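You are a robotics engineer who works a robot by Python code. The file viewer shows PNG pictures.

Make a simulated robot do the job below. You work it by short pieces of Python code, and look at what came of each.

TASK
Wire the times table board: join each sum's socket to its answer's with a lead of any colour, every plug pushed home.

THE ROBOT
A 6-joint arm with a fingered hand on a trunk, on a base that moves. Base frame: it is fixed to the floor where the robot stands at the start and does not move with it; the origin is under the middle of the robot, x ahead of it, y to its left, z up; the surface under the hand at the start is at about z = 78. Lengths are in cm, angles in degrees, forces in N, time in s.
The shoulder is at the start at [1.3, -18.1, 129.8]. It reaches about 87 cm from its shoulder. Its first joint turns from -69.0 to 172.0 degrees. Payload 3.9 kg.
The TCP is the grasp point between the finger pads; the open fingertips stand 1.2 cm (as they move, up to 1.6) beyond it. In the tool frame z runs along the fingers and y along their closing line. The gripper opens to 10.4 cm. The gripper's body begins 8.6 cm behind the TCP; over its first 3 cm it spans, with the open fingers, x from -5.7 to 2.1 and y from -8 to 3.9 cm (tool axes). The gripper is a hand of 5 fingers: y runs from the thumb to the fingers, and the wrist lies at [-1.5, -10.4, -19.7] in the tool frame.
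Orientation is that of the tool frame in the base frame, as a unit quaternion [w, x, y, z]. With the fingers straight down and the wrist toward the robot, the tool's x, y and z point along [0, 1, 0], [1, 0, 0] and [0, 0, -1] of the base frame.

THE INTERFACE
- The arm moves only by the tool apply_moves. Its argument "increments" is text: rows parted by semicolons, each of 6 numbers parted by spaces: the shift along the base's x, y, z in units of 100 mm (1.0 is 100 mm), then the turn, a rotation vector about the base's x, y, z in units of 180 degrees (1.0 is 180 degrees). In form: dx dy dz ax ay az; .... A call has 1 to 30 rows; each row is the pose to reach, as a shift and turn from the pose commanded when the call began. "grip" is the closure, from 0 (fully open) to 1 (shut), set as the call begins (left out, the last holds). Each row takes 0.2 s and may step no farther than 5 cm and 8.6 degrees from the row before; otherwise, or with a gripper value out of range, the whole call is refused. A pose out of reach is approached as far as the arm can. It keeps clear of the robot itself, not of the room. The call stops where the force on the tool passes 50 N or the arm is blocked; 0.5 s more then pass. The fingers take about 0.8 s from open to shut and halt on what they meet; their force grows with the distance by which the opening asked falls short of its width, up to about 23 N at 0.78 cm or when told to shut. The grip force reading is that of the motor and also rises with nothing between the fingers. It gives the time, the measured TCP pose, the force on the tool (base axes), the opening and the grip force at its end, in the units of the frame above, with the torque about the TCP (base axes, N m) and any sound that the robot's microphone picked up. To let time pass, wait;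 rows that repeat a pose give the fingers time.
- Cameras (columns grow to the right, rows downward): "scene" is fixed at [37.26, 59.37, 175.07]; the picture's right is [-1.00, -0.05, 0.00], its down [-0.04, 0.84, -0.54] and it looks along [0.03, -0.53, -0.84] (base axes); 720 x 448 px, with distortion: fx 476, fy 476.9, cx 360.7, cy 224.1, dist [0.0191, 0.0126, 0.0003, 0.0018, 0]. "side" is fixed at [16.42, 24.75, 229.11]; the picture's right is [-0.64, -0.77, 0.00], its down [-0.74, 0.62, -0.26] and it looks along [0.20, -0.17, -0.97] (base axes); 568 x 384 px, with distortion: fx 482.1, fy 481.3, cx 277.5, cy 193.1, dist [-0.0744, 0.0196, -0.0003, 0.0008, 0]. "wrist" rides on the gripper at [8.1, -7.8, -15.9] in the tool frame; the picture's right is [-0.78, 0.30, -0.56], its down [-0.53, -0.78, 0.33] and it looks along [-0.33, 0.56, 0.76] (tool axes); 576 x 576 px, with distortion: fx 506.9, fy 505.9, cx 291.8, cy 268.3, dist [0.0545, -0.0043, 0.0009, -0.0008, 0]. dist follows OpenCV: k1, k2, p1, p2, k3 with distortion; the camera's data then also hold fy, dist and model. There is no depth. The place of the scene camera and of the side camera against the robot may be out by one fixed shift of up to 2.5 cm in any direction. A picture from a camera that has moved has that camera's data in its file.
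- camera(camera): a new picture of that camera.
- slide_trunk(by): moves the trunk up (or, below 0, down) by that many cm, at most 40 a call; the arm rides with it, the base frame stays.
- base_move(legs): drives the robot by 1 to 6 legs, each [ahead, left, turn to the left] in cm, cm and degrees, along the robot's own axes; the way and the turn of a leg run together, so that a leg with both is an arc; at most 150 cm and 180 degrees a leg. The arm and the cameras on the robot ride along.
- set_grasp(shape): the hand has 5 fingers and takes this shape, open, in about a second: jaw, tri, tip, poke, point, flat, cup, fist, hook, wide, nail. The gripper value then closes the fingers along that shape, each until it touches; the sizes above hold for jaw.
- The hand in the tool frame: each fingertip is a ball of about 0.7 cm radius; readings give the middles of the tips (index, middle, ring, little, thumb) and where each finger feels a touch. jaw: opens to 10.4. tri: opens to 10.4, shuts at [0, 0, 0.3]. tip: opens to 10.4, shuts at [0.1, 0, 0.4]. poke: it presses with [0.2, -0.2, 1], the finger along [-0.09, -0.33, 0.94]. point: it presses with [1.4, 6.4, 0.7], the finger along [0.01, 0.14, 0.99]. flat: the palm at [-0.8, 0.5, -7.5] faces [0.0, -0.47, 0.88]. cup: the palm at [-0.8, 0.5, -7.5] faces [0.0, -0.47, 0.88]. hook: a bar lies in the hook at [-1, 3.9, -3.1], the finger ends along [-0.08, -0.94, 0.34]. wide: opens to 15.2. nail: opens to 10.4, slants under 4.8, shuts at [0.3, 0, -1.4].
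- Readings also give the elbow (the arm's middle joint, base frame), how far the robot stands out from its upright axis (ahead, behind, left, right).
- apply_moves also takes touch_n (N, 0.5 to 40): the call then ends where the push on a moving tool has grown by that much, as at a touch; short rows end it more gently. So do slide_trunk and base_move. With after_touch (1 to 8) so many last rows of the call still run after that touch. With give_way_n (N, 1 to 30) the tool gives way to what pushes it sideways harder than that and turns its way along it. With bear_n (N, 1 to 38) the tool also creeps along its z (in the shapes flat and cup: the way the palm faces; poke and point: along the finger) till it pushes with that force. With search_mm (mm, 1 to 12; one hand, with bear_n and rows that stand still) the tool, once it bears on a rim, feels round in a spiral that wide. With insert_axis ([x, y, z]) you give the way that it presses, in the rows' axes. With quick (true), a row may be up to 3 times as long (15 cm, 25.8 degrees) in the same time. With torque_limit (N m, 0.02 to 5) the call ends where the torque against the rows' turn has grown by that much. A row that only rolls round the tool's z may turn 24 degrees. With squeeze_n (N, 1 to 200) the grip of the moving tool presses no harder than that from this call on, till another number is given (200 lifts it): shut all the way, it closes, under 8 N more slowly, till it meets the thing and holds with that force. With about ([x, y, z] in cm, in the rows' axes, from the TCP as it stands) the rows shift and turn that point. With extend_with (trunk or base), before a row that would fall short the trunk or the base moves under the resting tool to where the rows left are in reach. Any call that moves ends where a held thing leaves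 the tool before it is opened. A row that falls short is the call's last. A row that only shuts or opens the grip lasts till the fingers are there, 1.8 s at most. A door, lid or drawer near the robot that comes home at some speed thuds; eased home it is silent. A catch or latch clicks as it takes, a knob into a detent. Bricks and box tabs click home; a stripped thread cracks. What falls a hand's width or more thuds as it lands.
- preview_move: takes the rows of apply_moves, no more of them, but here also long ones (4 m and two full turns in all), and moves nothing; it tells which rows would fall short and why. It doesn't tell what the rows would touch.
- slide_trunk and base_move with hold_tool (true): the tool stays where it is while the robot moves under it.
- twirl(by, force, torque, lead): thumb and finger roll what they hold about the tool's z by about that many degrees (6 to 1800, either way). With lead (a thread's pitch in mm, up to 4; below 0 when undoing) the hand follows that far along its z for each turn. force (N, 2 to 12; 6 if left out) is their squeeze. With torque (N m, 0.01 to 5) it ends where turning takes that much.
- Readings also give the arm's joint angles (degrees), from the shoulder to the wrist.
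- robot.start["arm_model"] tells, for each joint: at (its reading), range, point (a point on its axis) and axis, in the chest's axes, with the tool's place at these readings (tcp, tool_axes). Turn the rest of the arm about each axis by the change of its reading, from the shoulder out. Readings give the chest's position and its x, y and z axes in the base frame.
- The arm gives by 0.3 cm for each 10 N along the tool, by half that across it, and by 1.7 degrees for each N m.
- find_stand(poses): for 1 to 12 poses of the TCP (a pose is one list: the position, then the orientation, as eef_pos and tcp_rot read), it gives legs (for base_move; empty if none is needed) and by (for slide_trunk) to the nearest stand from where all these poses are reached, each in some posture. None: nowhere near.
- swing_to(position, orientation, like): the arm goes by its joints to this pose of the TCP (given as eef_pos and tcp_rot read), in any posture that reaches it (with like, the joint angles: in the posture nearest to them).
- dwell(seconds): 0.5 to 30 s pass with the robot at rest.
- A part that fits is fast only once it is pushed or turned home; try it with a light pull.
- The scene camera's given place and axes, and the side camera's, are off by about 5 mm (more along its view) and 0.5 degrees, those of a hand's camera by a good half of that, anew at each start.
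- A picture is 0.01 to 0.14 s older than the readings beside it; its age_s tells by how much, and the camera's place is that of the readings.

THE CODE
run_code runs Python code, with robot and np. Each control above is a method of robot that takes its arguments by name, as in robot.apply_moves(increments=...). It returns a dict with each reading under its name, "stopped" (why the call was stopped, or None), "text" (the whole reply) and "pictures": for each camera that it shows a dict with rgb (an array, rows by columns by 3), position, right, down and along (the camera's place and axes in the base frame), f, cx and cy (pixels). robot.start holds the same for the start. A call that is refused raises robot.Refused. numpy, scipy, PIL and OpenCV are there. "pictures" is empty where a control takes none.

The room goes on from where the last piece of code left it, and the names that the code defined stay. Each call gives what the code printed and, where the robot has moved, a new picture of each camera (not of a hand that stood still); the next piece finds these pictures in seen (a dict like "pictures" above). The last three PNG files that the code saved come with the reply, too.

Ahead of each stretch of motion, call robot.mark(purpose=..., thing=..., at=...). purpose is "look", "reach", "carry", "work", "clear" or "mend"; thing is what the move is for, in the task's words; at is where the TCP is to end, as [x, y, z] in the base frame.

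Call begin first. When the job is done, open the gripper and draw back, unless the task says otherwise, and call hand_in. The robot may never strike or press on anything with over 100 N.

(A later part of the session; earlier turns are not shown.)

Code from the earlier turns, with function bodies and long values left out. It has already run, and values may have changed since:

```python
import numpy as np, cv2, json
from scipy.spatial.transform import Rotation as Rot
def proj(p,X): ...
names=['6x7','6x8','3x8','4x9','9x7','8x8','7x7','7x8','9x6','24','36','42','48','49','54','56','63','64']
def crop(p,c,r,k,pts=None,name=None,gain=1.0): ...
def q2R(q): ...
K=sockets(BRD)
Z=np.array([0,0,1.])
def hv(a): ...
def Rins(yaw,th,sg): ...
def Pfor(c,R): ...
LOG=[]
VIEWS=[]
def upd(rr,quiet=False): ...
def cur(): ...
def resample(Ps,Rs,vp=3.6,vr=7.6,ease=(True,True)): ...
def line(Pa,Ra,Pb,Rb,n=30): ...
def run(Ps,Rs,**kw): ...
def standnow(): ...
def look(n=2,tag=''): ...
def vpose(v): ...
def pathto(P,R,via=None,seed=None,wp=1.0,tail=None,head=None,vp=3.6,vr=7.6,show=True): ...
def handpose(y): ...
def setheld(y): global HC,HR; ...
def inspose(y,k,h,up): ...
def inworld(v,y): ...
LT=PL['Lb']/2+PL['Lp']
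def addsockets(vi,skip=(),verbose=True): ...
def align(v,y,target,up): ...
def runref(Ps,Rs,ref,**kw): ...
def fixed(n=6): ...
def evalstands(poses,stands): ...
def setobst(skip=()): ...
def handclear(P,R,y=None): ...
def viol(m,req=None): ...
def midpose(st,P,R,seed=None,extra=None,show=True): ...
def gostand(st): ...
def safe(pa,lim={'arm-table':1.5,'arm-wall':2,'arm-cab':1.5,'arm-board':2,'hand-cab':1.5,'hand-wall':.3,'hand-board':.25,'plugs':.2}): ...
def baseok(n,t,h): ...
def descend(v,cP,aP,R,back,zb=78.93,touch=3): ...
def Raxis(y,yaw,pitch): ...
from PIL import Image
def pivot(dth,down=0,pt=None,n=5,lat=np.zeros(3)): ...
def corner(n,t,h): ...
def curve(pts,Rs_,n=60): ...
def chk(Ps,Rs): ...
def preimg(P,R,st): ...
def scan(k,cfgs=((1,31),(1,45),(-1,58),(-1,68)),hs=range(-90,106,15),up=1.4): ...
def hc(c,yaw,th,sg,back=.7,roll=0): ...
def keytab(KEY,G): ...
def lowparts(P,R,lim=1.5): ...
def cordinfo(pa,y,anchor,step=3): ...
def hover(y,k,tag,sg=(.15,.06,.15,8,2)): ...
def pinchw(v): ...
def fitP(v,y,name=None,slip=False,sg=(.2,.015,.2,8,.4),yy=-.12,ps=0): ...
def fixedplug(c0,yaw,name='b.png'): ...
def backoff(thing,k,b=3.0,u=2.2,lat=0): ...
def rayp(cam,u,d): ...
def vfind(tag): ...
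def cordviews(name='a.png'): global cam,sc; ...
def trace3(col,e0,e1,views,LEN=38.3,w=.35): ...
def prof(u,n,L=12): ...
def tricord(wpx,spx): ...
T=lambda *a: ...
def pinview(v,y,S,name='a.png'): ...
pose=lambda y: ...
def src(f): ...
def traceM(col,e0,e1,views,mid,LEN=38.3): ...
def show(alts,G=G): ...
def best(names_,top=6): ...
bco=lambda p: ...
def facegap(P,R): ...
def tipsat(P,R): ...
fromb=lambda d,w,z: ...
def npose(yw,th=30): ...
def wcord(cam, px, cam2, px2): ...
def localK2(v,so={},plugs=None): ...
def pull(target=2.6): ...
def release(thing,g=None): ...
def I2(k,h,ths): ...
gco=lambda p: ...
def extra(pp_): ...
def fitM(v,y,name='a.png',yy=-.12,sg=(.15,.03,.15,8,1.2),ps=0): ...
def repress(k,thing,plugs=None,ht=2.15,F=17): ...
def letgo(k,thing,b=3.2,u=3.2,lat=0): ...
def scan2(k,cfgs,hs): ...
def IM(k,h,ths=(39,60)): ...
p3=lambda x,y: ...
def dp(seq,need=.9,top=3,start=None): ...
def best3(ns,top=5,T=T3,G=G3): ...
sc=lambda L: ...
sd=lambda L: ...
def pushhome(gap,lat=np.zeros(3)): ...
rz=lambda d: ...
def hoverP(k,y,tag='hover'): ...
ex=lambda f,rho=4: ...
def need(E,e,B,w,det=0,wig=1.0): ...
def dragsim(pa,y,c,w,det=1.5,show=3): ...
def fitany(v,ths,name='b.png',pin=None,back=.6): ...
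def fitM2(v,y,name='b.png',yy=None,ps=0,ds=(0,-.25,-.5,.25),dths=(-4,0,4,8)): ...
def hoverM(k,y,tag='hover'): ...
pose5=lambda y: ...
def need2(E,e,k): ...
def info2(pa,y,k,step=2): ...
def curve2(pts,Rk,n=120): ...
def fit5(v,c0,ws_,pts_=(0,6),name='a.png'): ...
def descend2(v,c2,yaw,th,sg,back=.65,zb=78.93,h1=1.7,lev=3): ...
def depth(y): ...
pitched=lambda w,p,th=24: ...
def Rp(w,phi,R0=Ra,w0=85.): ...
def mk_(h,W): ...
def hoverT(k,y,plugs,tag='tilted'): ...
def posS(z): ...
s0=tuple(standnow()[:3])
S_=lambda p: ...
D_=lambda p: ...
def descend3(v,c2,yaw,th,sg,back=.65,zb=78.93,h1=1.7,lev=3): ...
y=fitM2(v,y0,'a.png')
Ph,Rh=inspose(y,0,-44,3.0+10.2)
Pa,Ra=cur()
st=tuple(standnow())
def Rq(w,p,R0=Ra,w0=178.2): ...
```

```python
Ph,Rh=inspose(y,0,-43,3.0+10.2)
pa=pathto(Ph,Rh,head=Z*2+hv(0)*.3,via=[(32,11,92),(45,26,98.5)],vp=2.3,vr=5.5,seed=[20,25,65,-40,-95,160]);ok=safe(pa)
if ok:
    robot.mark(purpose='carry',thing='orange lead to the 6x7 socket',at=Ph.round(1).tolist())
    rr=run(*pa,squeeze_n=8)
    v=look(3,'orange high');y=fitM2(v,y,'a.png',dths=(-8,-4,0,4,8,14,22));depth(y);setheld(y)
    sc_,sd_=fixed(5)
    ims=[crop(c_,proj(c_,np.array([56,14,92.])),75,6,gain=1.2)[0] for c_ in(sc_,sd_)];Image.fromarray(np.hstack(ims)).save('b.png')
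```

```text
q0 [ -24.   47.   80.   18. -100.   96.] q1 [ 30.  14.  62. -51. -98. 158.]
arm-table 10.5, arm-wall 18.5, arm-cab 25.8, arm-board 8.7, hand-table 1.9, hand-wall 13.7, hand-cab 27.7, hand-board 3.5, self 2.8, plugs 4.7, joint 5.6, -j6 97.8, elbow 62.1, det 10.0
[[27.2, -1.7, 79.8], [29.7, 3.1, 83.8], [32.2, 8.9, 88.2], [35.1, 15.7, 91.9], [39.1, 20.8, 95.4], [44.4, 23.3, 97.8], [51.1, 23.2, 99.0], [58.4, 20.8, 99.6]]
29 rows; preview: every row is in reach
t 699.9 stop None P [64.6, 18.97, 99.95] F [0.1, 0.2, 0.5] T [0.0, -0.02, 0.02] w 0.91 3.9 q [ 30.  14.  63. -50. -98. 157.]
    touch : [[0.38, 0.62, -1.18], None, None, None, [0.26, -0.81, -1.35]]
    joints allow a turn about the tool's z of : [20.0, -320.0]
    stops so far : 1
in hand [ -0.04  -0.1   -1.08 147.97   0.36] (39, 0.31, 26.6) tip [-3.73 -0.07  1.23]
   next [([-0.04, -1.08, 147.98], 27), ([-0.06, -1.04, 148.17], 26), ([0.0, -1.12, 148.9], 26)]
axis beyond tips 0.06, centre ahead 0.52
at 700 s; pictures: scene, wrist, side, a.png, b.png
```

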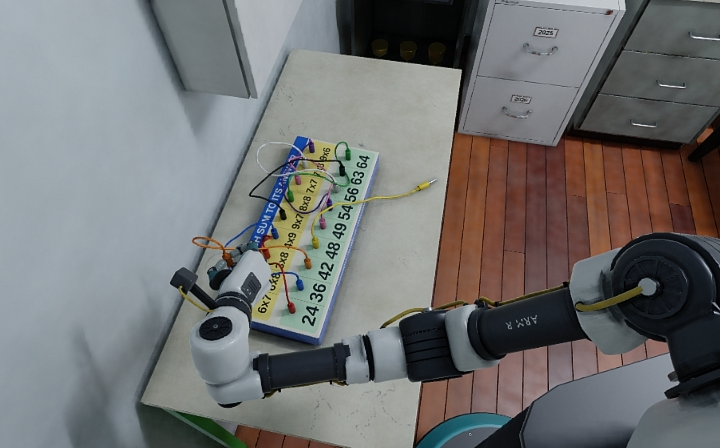

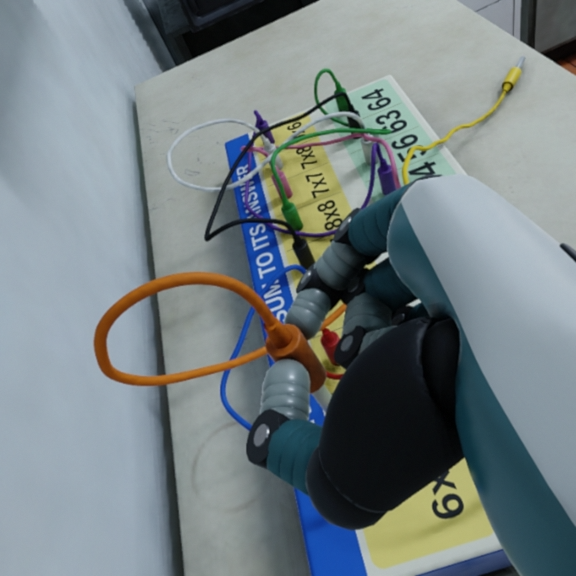

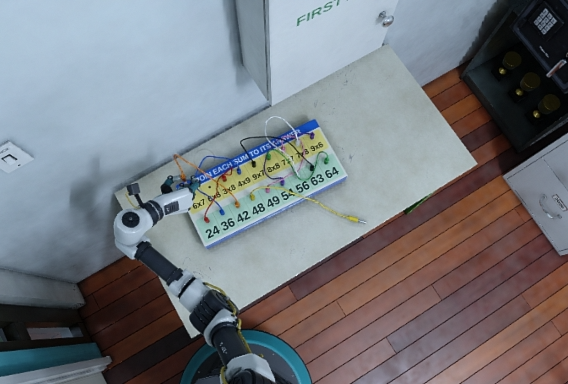

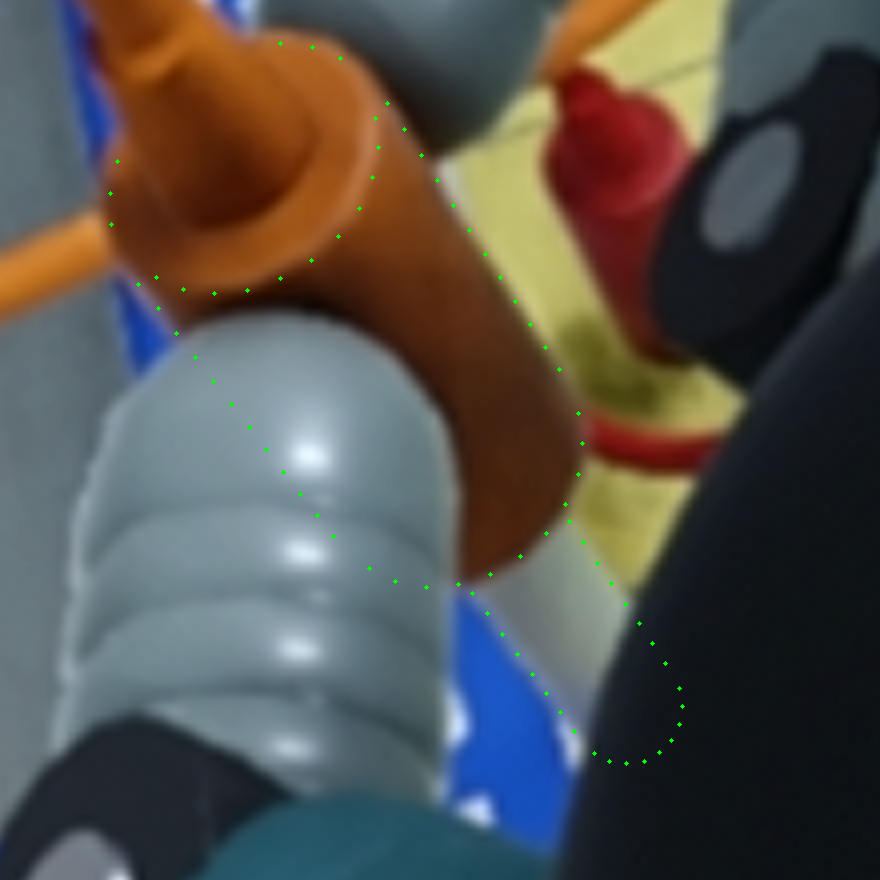

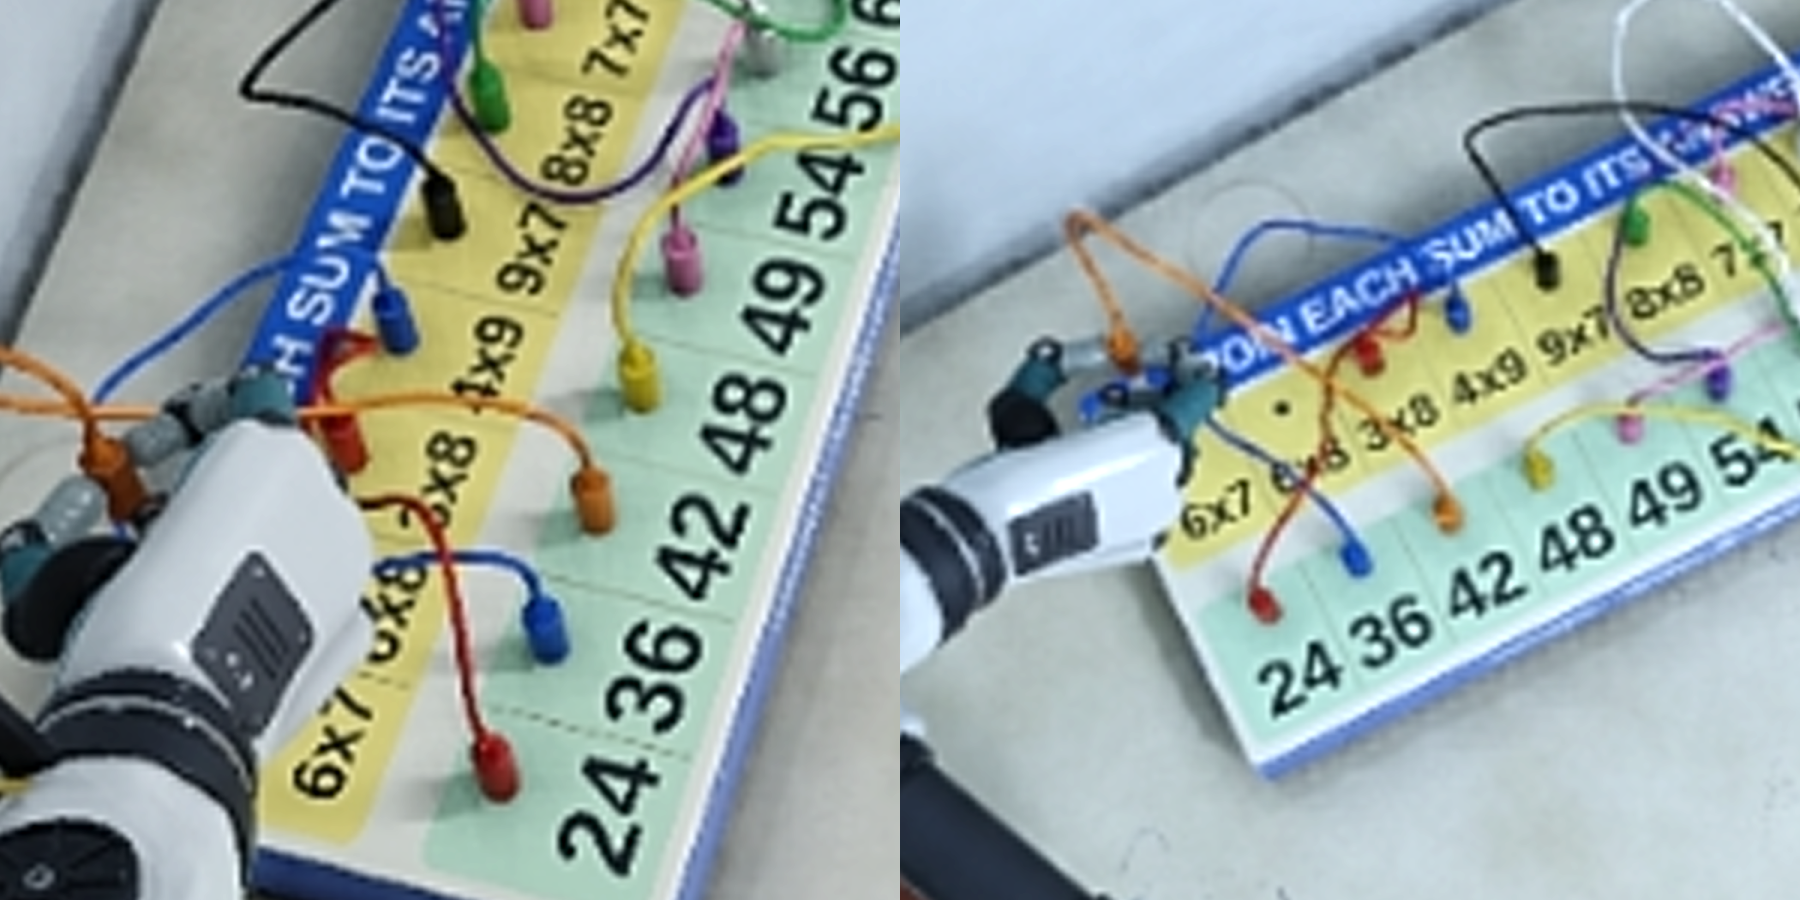

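```python
Pa,Ra=cur();robot.mark(purpose='carry',thing='orange lead to the 6x7 socket',at=(Pa-Z*10).round(1).tolist())
rr=upd(robot.slide_trunk(by=-10));print(standnow())
v,y,KL=hoverM(0,y);depth(y)
sc_,sd_=fixed(5)
ims=[crop(c_,proj(c_,np.array([60,14,88.])),60,7,gain=1.2)[0] for c_ in(sc_,sd_)];Image.fromarray(np.hstack(ims)).save('c.png')
```

```text
t 701.7 stop None P [64.54, 19.01, 90.08] F [-0.1, 0.0, -0.4] T [0.0, 0.0, -0.03] w 0.91 3.9 q [  30.   15.   67.  -50. -100.  156.]
    touch : [[0.38, 0.58, -1.13], None, None, None, [0.34, -0.85, -1.35]]
    stops so far : 1
[-6.56 54.49 18.2  -7.44]
touch [0.38, 0.58, -1.13] [0.34, -0.85, -1.35]
in hand [ -0.02  -0.12  -1.11 147.83   0.42] (38, 0.41, 27.8) tip [-3.7  -0.08  1.2 ]
   next [([0.03, -1.16, 148.63], 28), ([-0.04, -1.08, 147.98], 28), ([0.03, -1.15, 148.57], 28)]
socket px off {}
9x6 [1.7 1.5] (41, 0.49, 24.6); 54 [ 0.6 -0.1] (51, 0.49, 37.7); 7x7 [ 0.4 -0. ] (48, 0.48, 33.0); 49 [ 0.8 -0.1] (51, 0.24, 40.1); 7x8 [ 0.4 -0.2] (50, 0.26, 33.5); 8x8 [0.6 0.3] (46, 0.5, 30.8); 48 [ 0.5 -1.5] (49, 0.53, 28.7); 4x9 [0.5 0.6] (34, 0.17, 25.1); 3x8 [ 1.  -0.1] (42, 0.29, 32.9); 
corr [-0.02 -0.02  0.03  0.11  0.09  0.01] res [[-1.0, -1.2], [-0.0, 0.1], [0.2, 0.3], [-0.2, -0.1], [0.2, 0.5], [0.0, -0.1], [0.3, 1.3], [0.2, -0.6], [-0.2, -0.0]]
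tip-S [-0.05  0.33  3.18] [-0.05  0.03 -1.  ]
axis beyond tips 0.04, centre ahead 0.48
at 702 s; pictures: scene, wrist, side, b.png, a.png, c.png
```

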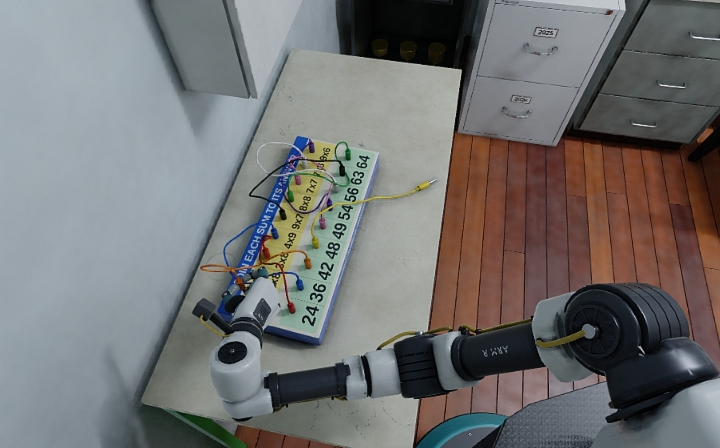

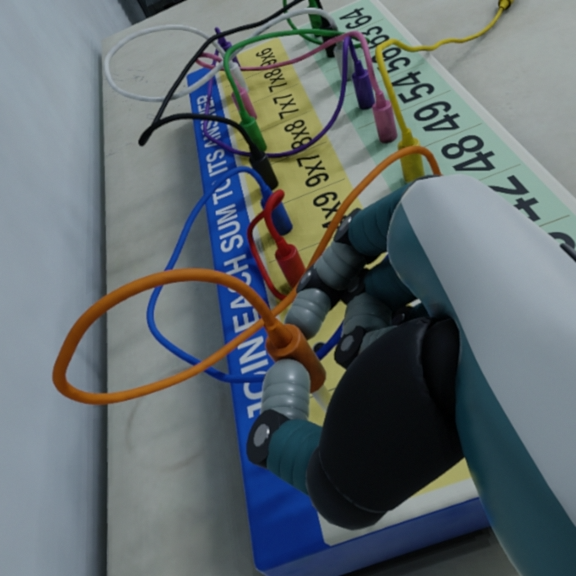

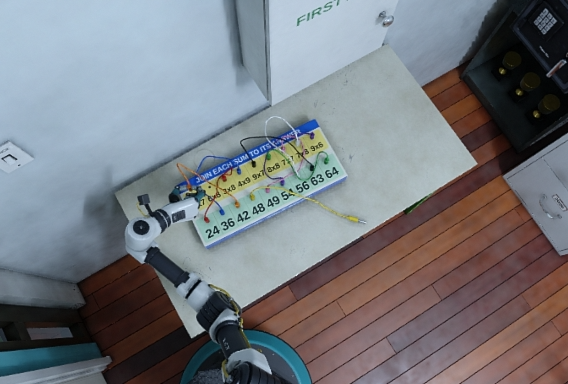

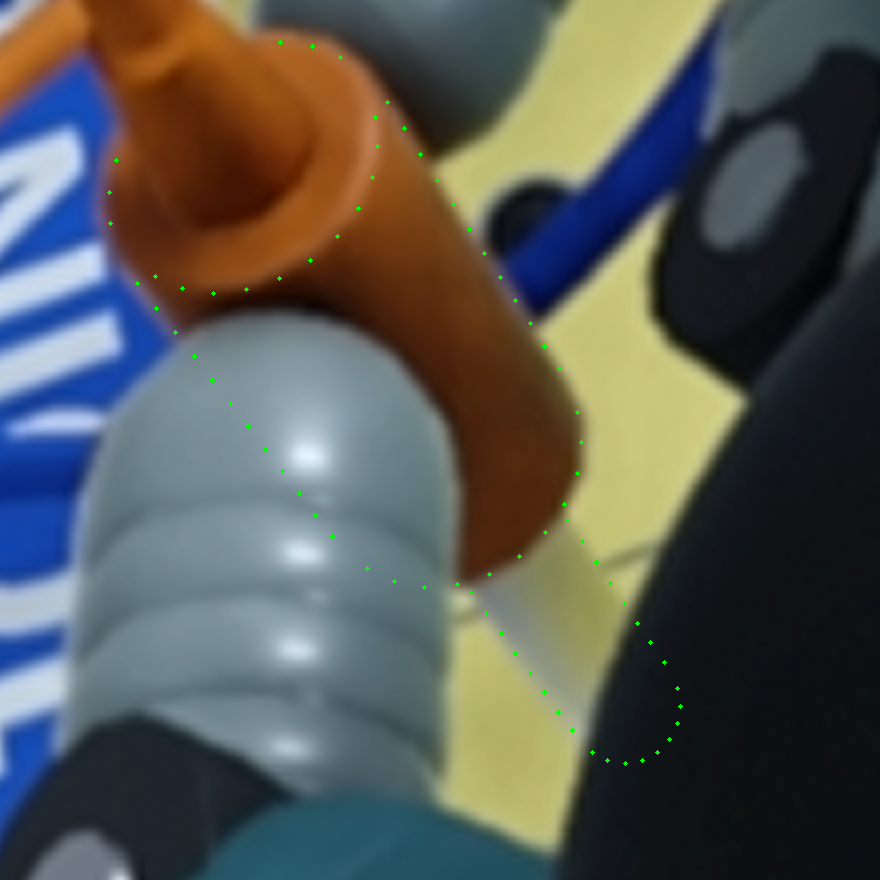

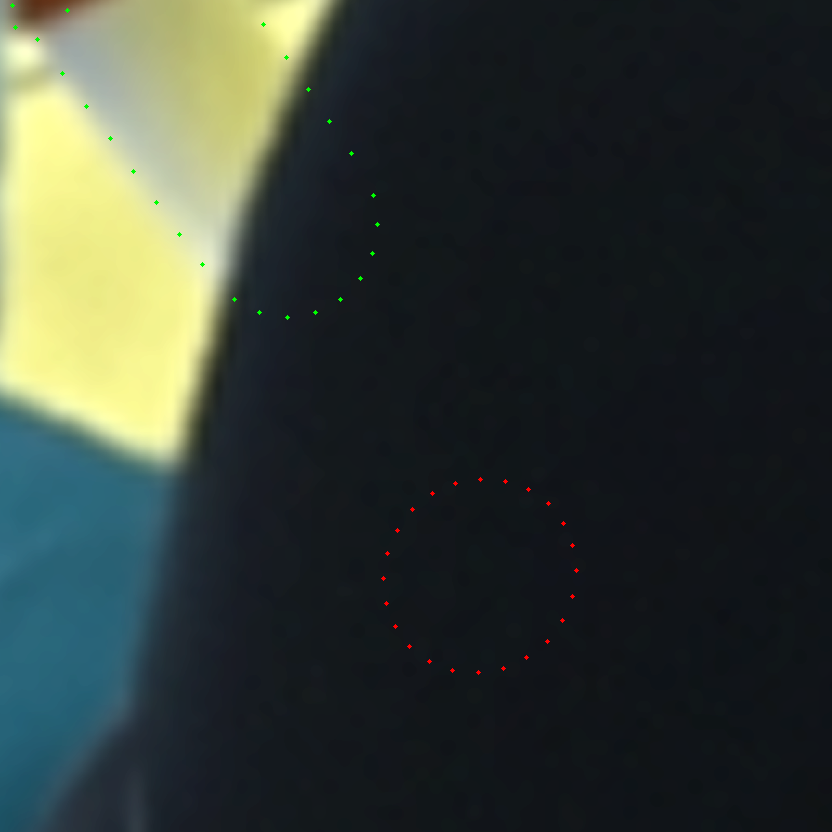

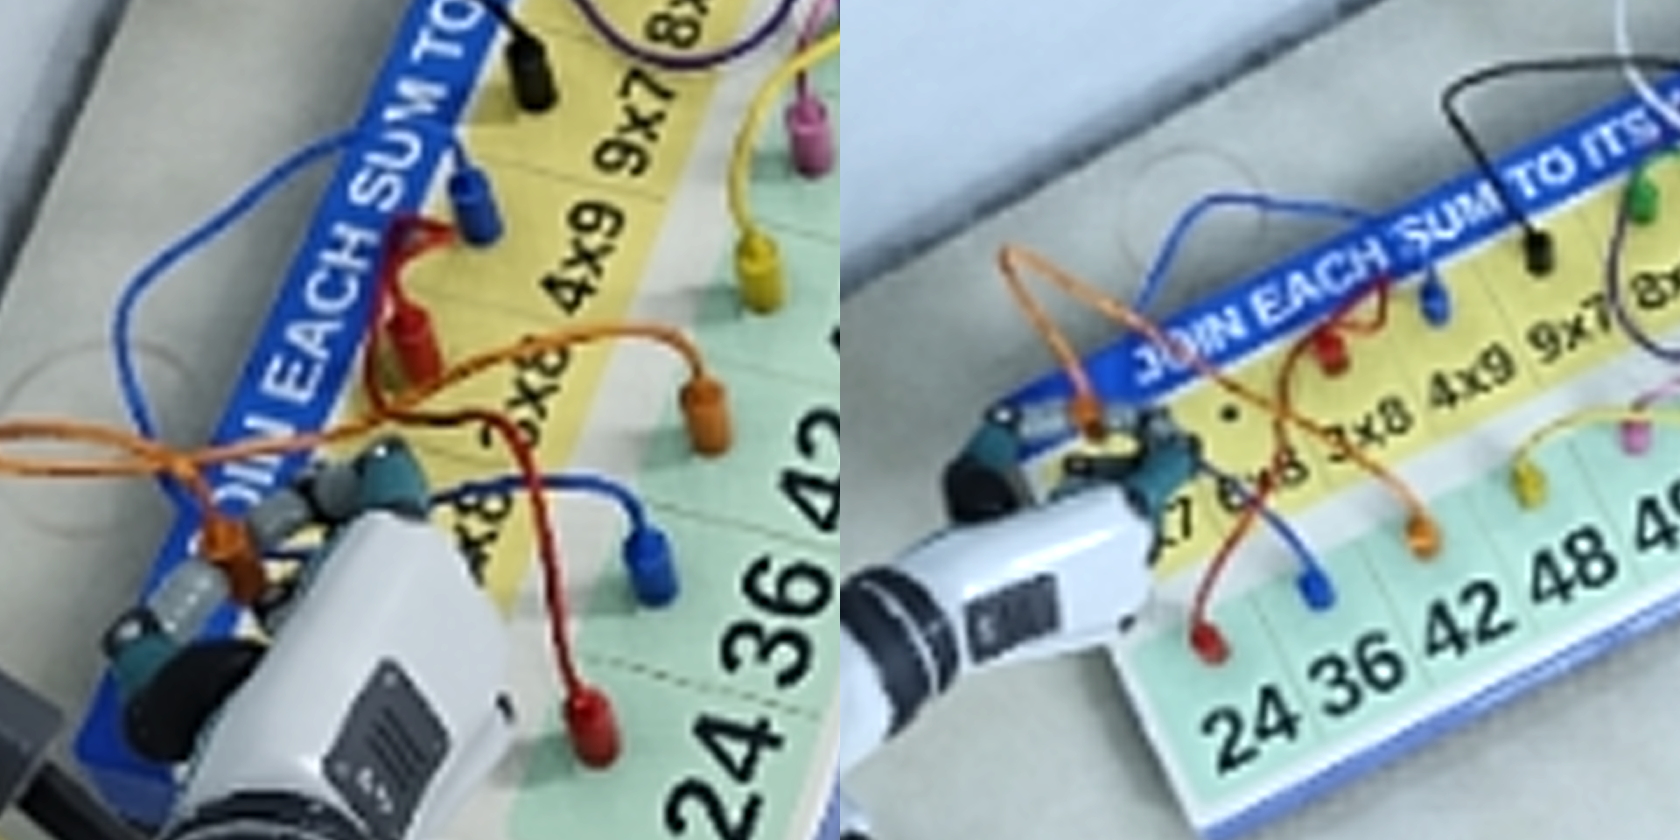

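```python
ref=vpose(v);cw,aw=inworld(v,y);P,R,_=align(v,y,KL[0],.45)
Rm=Rot.from_rotvec(Rot.from_matrix(R@ref[1].T).as_rotvec()*.5).as_matrix()@ref[1];c_,a_=handpose(y);P=KL[0]+Z*.45-Rm@(c_+a_*LT)
print(handclear(P,Rm),handclear(P-Z*1.45,Rm));pa=resample(*line(*ref,P,Rm),vp=.8,vr=3);chk(*pa)
robot.mark(purpose='carry',thing='orange lead to the 6x7 socket',at=P.round(1).tolist())
rr=runref(*pa,ref,touch_n=3)
v,y,KL=hoverM(0,y,'low');depth(y)
sc_,sd_=fixed(5)
ims=[crop(c_,proj(c_,K[0]+Z*2),30,14,pts=proj(c_,K[0]),gain=1.4)[0] for c_ in(sc_,sd_)];Image.fromarray(np.hstack(ims)).save('c.png')
```

```text
[ 7.39 13.68  2.37  2.6  -0.85] [ 5.94 13.68  0.92  2.1   0.51]
arm-table 7.8, arm-wall 18.4, arm-cab 42.2, arm-board 10.2, hand-table 5.5, hand-wall 13.7, hand-cab 32.1, hand-board 0.5, self 3.6, plugs -0.0, joint 9.9, -j6 95.7, elbow 61.5, det 41.4
hand [ 7.39 13.65  2.37  2.6  -0.94] q end [ 29.  14.  62. -51. -96. 162.]
t 704.4 stop None P [64.43, 18.59, 87.17] F [0.1, 0.8, 0.9] T [-0.02, -0.01, -0.02] w 0.91 3.6 q [ 29.  14.  63. -50. -96. 162.]
    touch : [[0.41, 0.6, -1.16], None, None, None, [0.34, -0.8, -1.44]]
    joints allow a turn about the tool's z of : [10.0, -320.0]
    stops so far : 1
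touch [0.41, 0.6, -1.16] [0.34, -0.8, -1.44]
in hand [ -0.03  -0.11  -1.08 147.97   0.19] (39, 0.28, 28.2) tip [-3.72 -0.09  1.23]
   next [([0.01, -1.13, 148.73], 27), ([-0.06, -1.04, 148.09], 27), ([-0.06, -1.04, 148.08], 27)]
socket px off {}
9x6 [-0.1  1.2] (41, 0.57, 26.1); 54 [0.2 0.4] (51, 0.48, 37.8); 7x7 [-0.   0.4] (48, 0.41, 30.6); 49 [0.2 0.5] (50, 0.32, 37.0); 8x8 [-0.1  0.8] (41, 0.45, 26.0); 48 [-0.   0.5] (47, 0.3, 31.4); 4x9 [ 0.1 -0.1] (46, 0.5, 29.4); 3x8 [0.2 0.5] (48, 0.25, 36.8); 
corr [-0.02  0.    0.01  0.06 -0.02  0.05] res [[0.1, -0.5], [-0.2, 0.2], [0.1, 0.2], [-0.2, -0.1], [0.1, -0.3], [0.1, -0.1], [0.0, 0.5], [-0.0, -0.1]]
tip-S [ 0.02 -0.08  0.35] [-0.02  0.03 -1.  ]
axis beyond tips 0.07, centre ahead 0.51
at 704 s; pictures: scene, wrist, side, b.png, a.png, c.png
```

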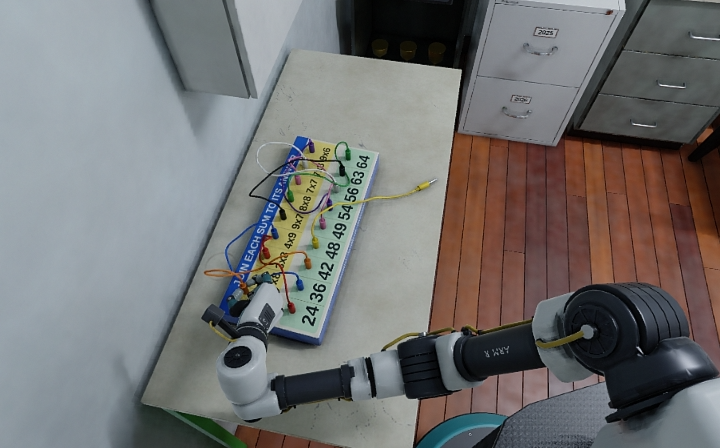

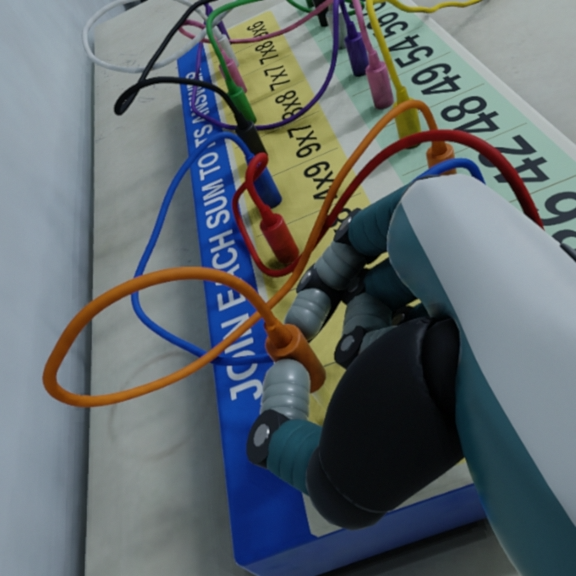

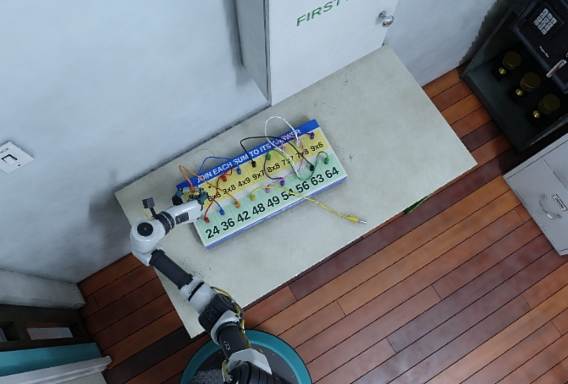

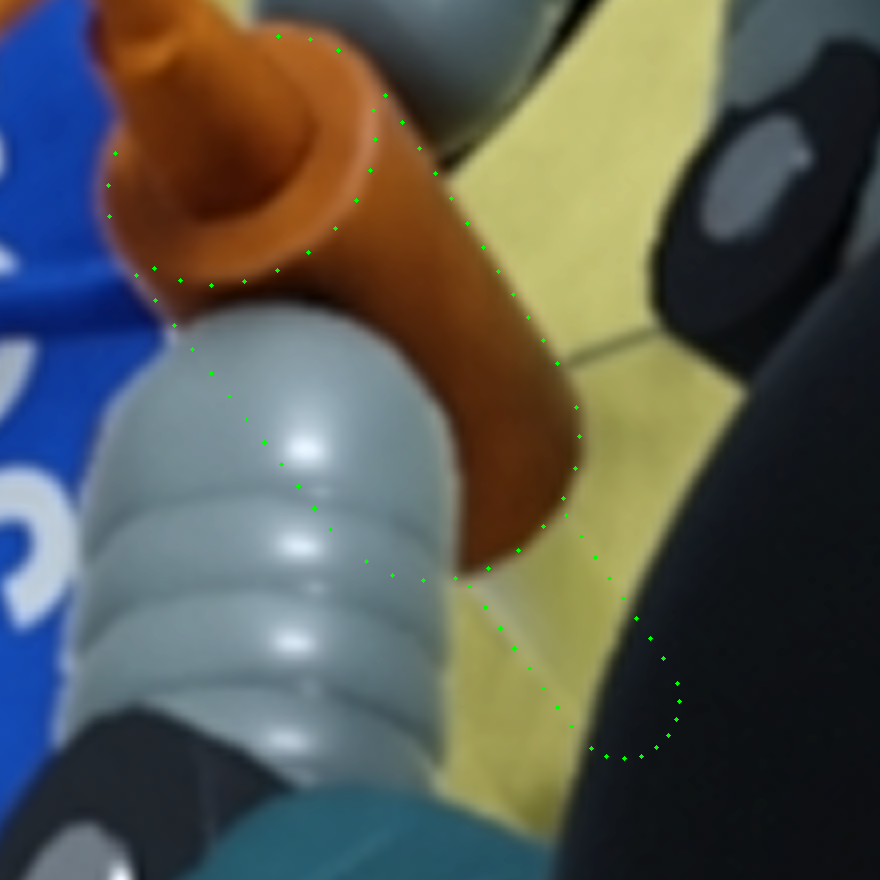

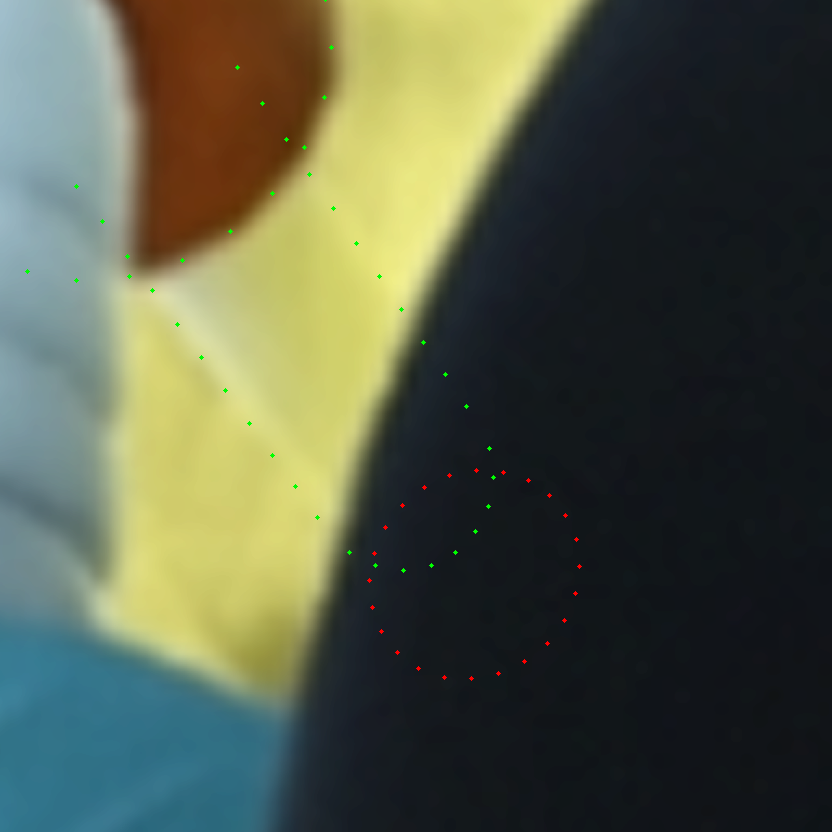

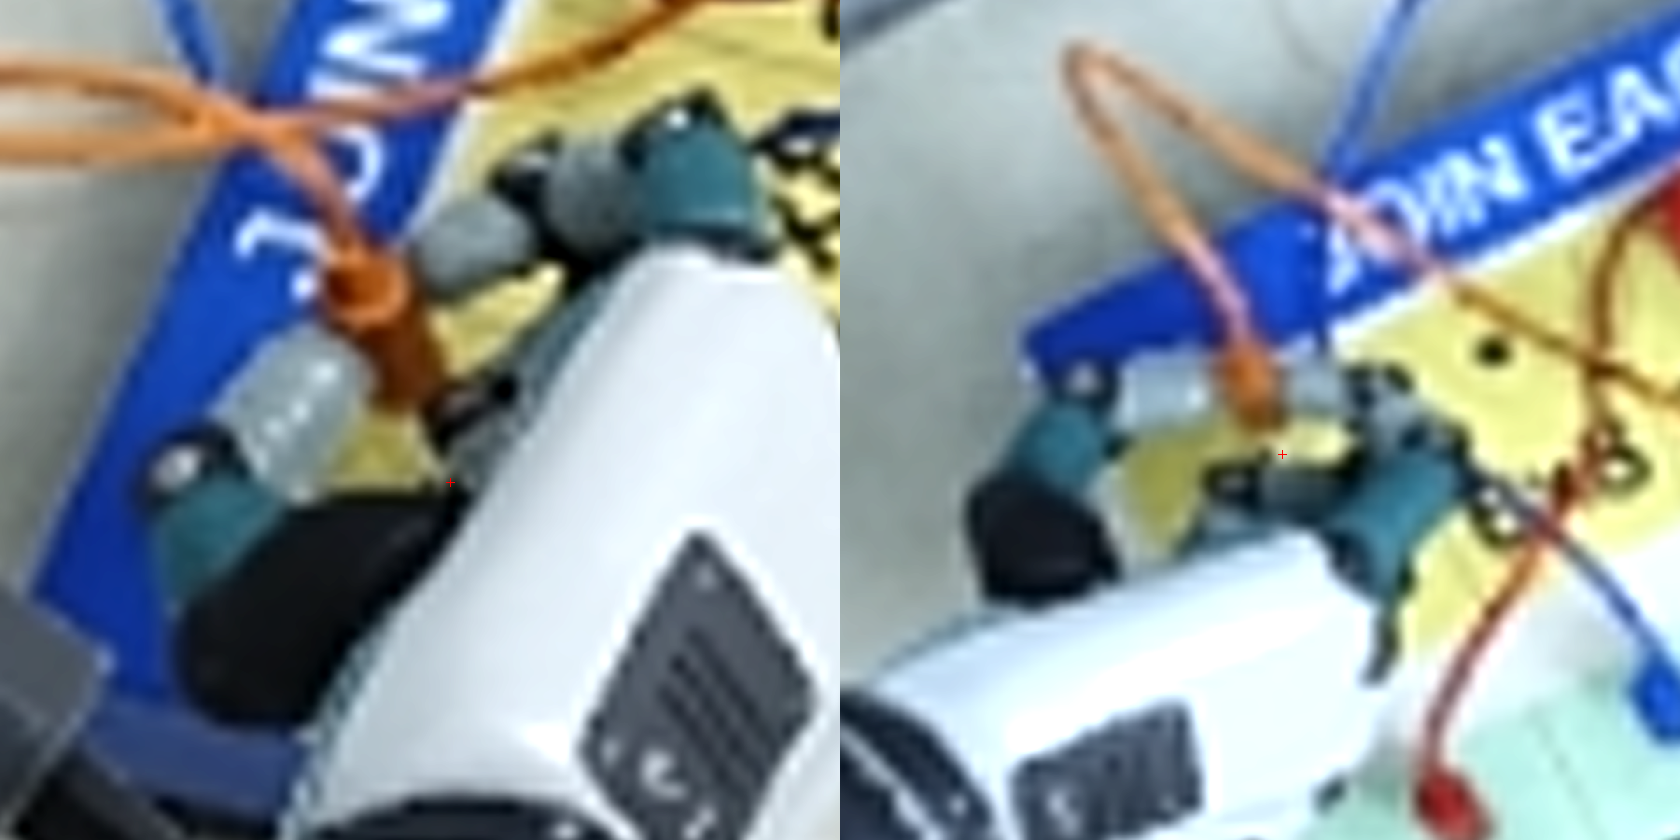

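```python
def enter2(v,y,k,KL,deep=.95,sq=8):
    ref=vpose(v);cw,aw=inworld(v,y);d=KL[k]-(cw+aw*(LT-.2));up=(cw+aw*LT-KL[k])[2];n=int(round((up+deep)/.135));d[2]=0
    Ps=np.array([ref[0]+d*min(1,i/1.5)-Z*(up+deep)*i/n for i in range(1,n+1)])
    robot.mark(purpose='work',thing='plug into the %s socket'%names[k],at=Ps[-1].round(1).tolist())
    rr=runref(Ps,np.array([ref[1]]*n),ref,touch_n=3,squeeze_n=sq);print('went down',ref[0]-cur()[0]);return rr
rr=enter2(v,y,0,KL)
v,y,KL=hoverM(0,y,'in');depth(y)
```

```text
t 706.7 stop None P [64.44, 18.84, 86.02] F [0.7, 1.2, 0.7] T [0.02, -0.02, 0.01] w 0.92 3.4 q [ 29.  14.  61. -51. -95. 164.]
    touch : [[0.27, 0.56, -1.21], None, None, None, [0.29, -0.77, -1.4]]
    joints allow a turn about the tool's z of : [10.0, -320.0]
    stops so far : 1
went down [0.14 0.03 1.22]
touch [0.27, 0.56, -1.21] [0.29, -0.77, -1.4]
in hand [ -0.01  -0.11  -1.07 146.49  -0.16] (40, 0.38, 29.1) tip [-3.64 -0.12  1.34]
   next [([-0.01, -1.07, 146.55], 29), ([-0.01, -1.07, 146.6], 29), ([0.01, -1.11, 146.46], 29)]
socket px off {}
54 [ 2.2 -0.6] (51, 0.47, 36.4); 49 [ 2.1 -0.9] (47, 0.46, 31.7); 8x8 [ 1.8 -0.2] (45, 0.56, 25.0); 48 [ 2.2 -0.9] (39, 0.41, 28.3); 4x9 [ 2.2 -0.8] (36, 0.29, 26.4); 3x8 [ 2.3 -0.8] (49, 0.3, 38.9); 
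corr [-0.09  0.01  0.    0.05  0.06 -0.06] res [[-0.3, -0.1], [-0.0, 0.2], [0.1, -0.3], [0.1, 0.0], [-0.0, 0.1], [-0.0, 0.0]]
tip-S [ 0.08  0.   -0.87] [ 0.01  0.01 -1.  ]
axis beyond tips 0.07, centre ahead 0.50
at 707 s; pictures: scene, wrist, side, b.png, a.png
```

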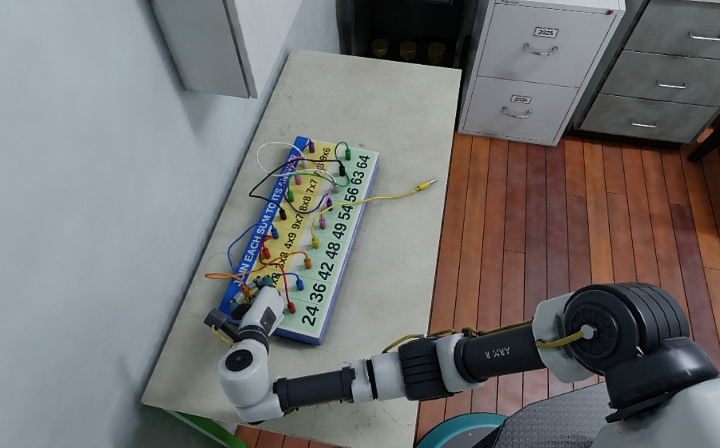

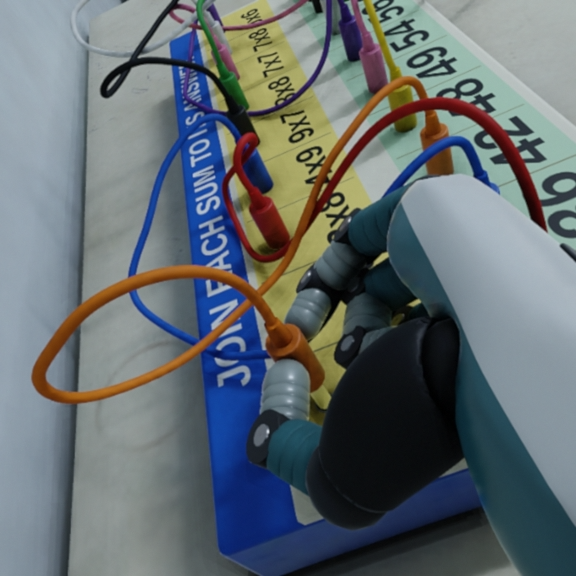

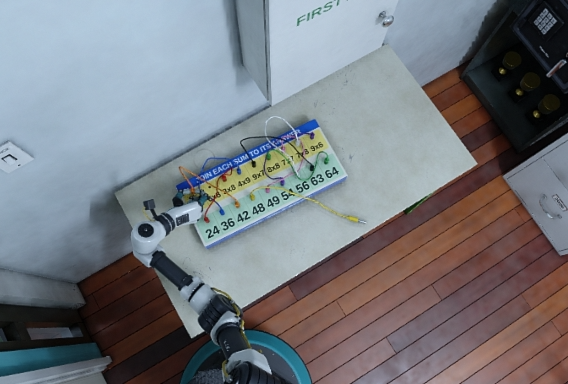

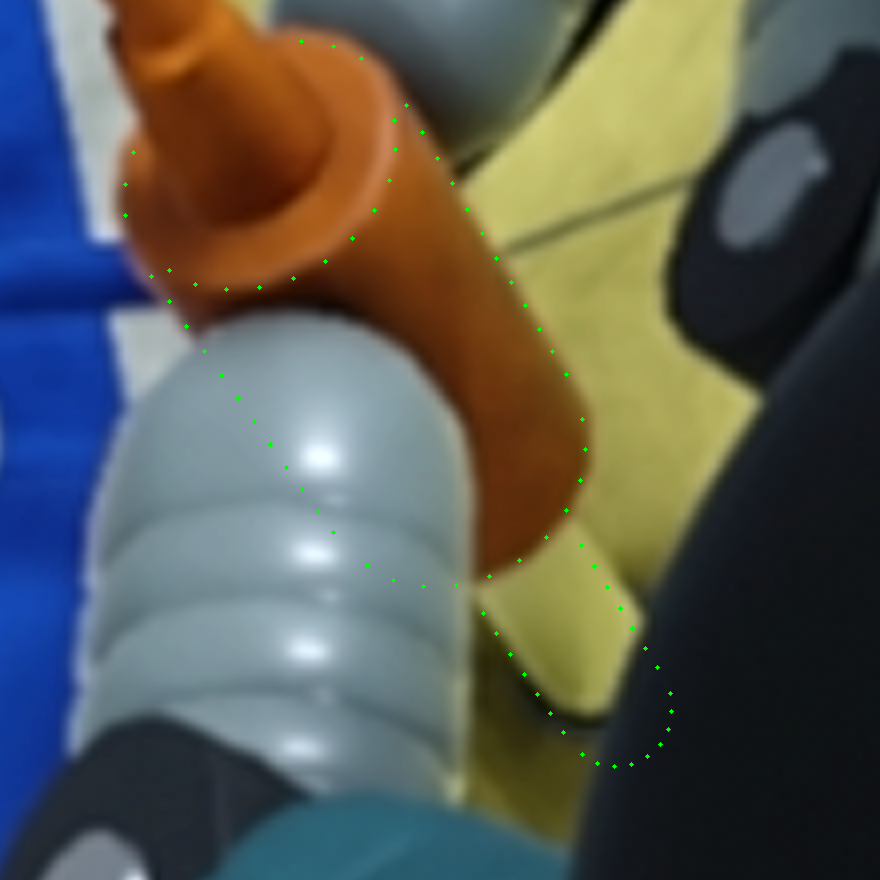

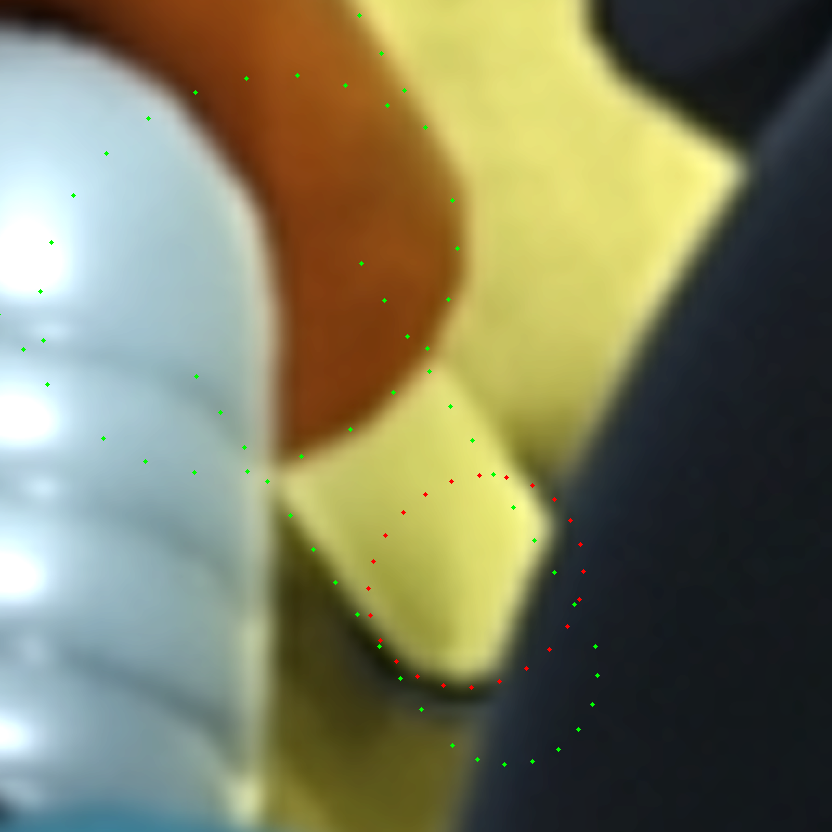

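```python
pv=pivot(25,down=.35,n=7);chk(*pv)
robot.mark(purpose='work',thing='orange plug into the 6x7 socket',at=pv[0][-1].round(1).tolist())
rr=run(*pv,touch_n=5)
v=look(3,'pivoted 6x7');y2=y.copy();y2[3]-=25;pin_=np.mean([rr['touch'][0],rr['touch'][4]],0);y2[:3]=pin_+handpose(y2)[1]*.4
y=fitM2(v,y2,'b.png');depth(y);so=addsockets(len(VIEWS)-1);KL=localK2(v,so);cw,aw=inworld(v,y);print('tip-S',cw+aw*LT-KL[0],aw)
```

```text
arm-table 7.4, arm-wall 14.5, arm-cab 38.4, arm-board 9.9, hand-table 4.1, hand-wall 10.3, hand-cab 33.3, hand-board -0.9, self 3.6, plugs 1.1, joint 9.5, -j6 95.4, elbow 58.7, det 37.7
hand [ 6.29 10.33  1.27  2.05  0.14] q end [  37.   18.   59.  -31. -106.  145.]
t 708.5 stop None P [63.99, 19.14, 85.35] F [0.2, 0.3, 2.6] T [0.0, -0.02, -0.03] w 0.83 7.9 q [  36.   18.   60.  -32. -106.  144.]
    touch : [[0.3, 0.54, -0.97], None, None, None, [0.27, -0.78, -1.09]]
    joints allow a turn about the tool's z of : [30.0, -310.0]
    stops so far : 1
in hand [  0.39  -0.14  -1.02 123.01   0.45] (36, 0.23, 26.3) tip [-1.98 -0.1   2.62]
   next [([0.4, -1.05, 122.77], 26), ([0.39, -1.03, 123.12], 26), ([0.34, -0.94, 123.15], 25)]
axis beyond tips 0.23, centre ahead 0.27
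socket px off {}
49 [ 1.4 -0.2] (50, 0.24, 40.4); 9x7 [ 1.8 -0.3] (40, 0.41, 28.1); 48 [ 1.7 -0.4] (44, 0.37, 31.4); 42 [ 2.  -0.4] (37, 0.57, 24.2); 4x9 [1.8 0.3] (43, 0.3, 30.5); 3x8 [ 2.2 -0.5] (49, 0.25, 40.6); 
corr [-0.08  0.02  0.01  0.02  0.05  0.  ] res [[0.2, -0.1], [-0.1, 0.2], [0.0, 0.1], [-0.1, 0.0], [0.1, -0.5], [-0.2, 0.2]]
tip-S [-0.06  0.02 -1.05] [-0.03  0.02 -1.  ]
at 709 s; pictures: scene, wrist, side, b.png
```

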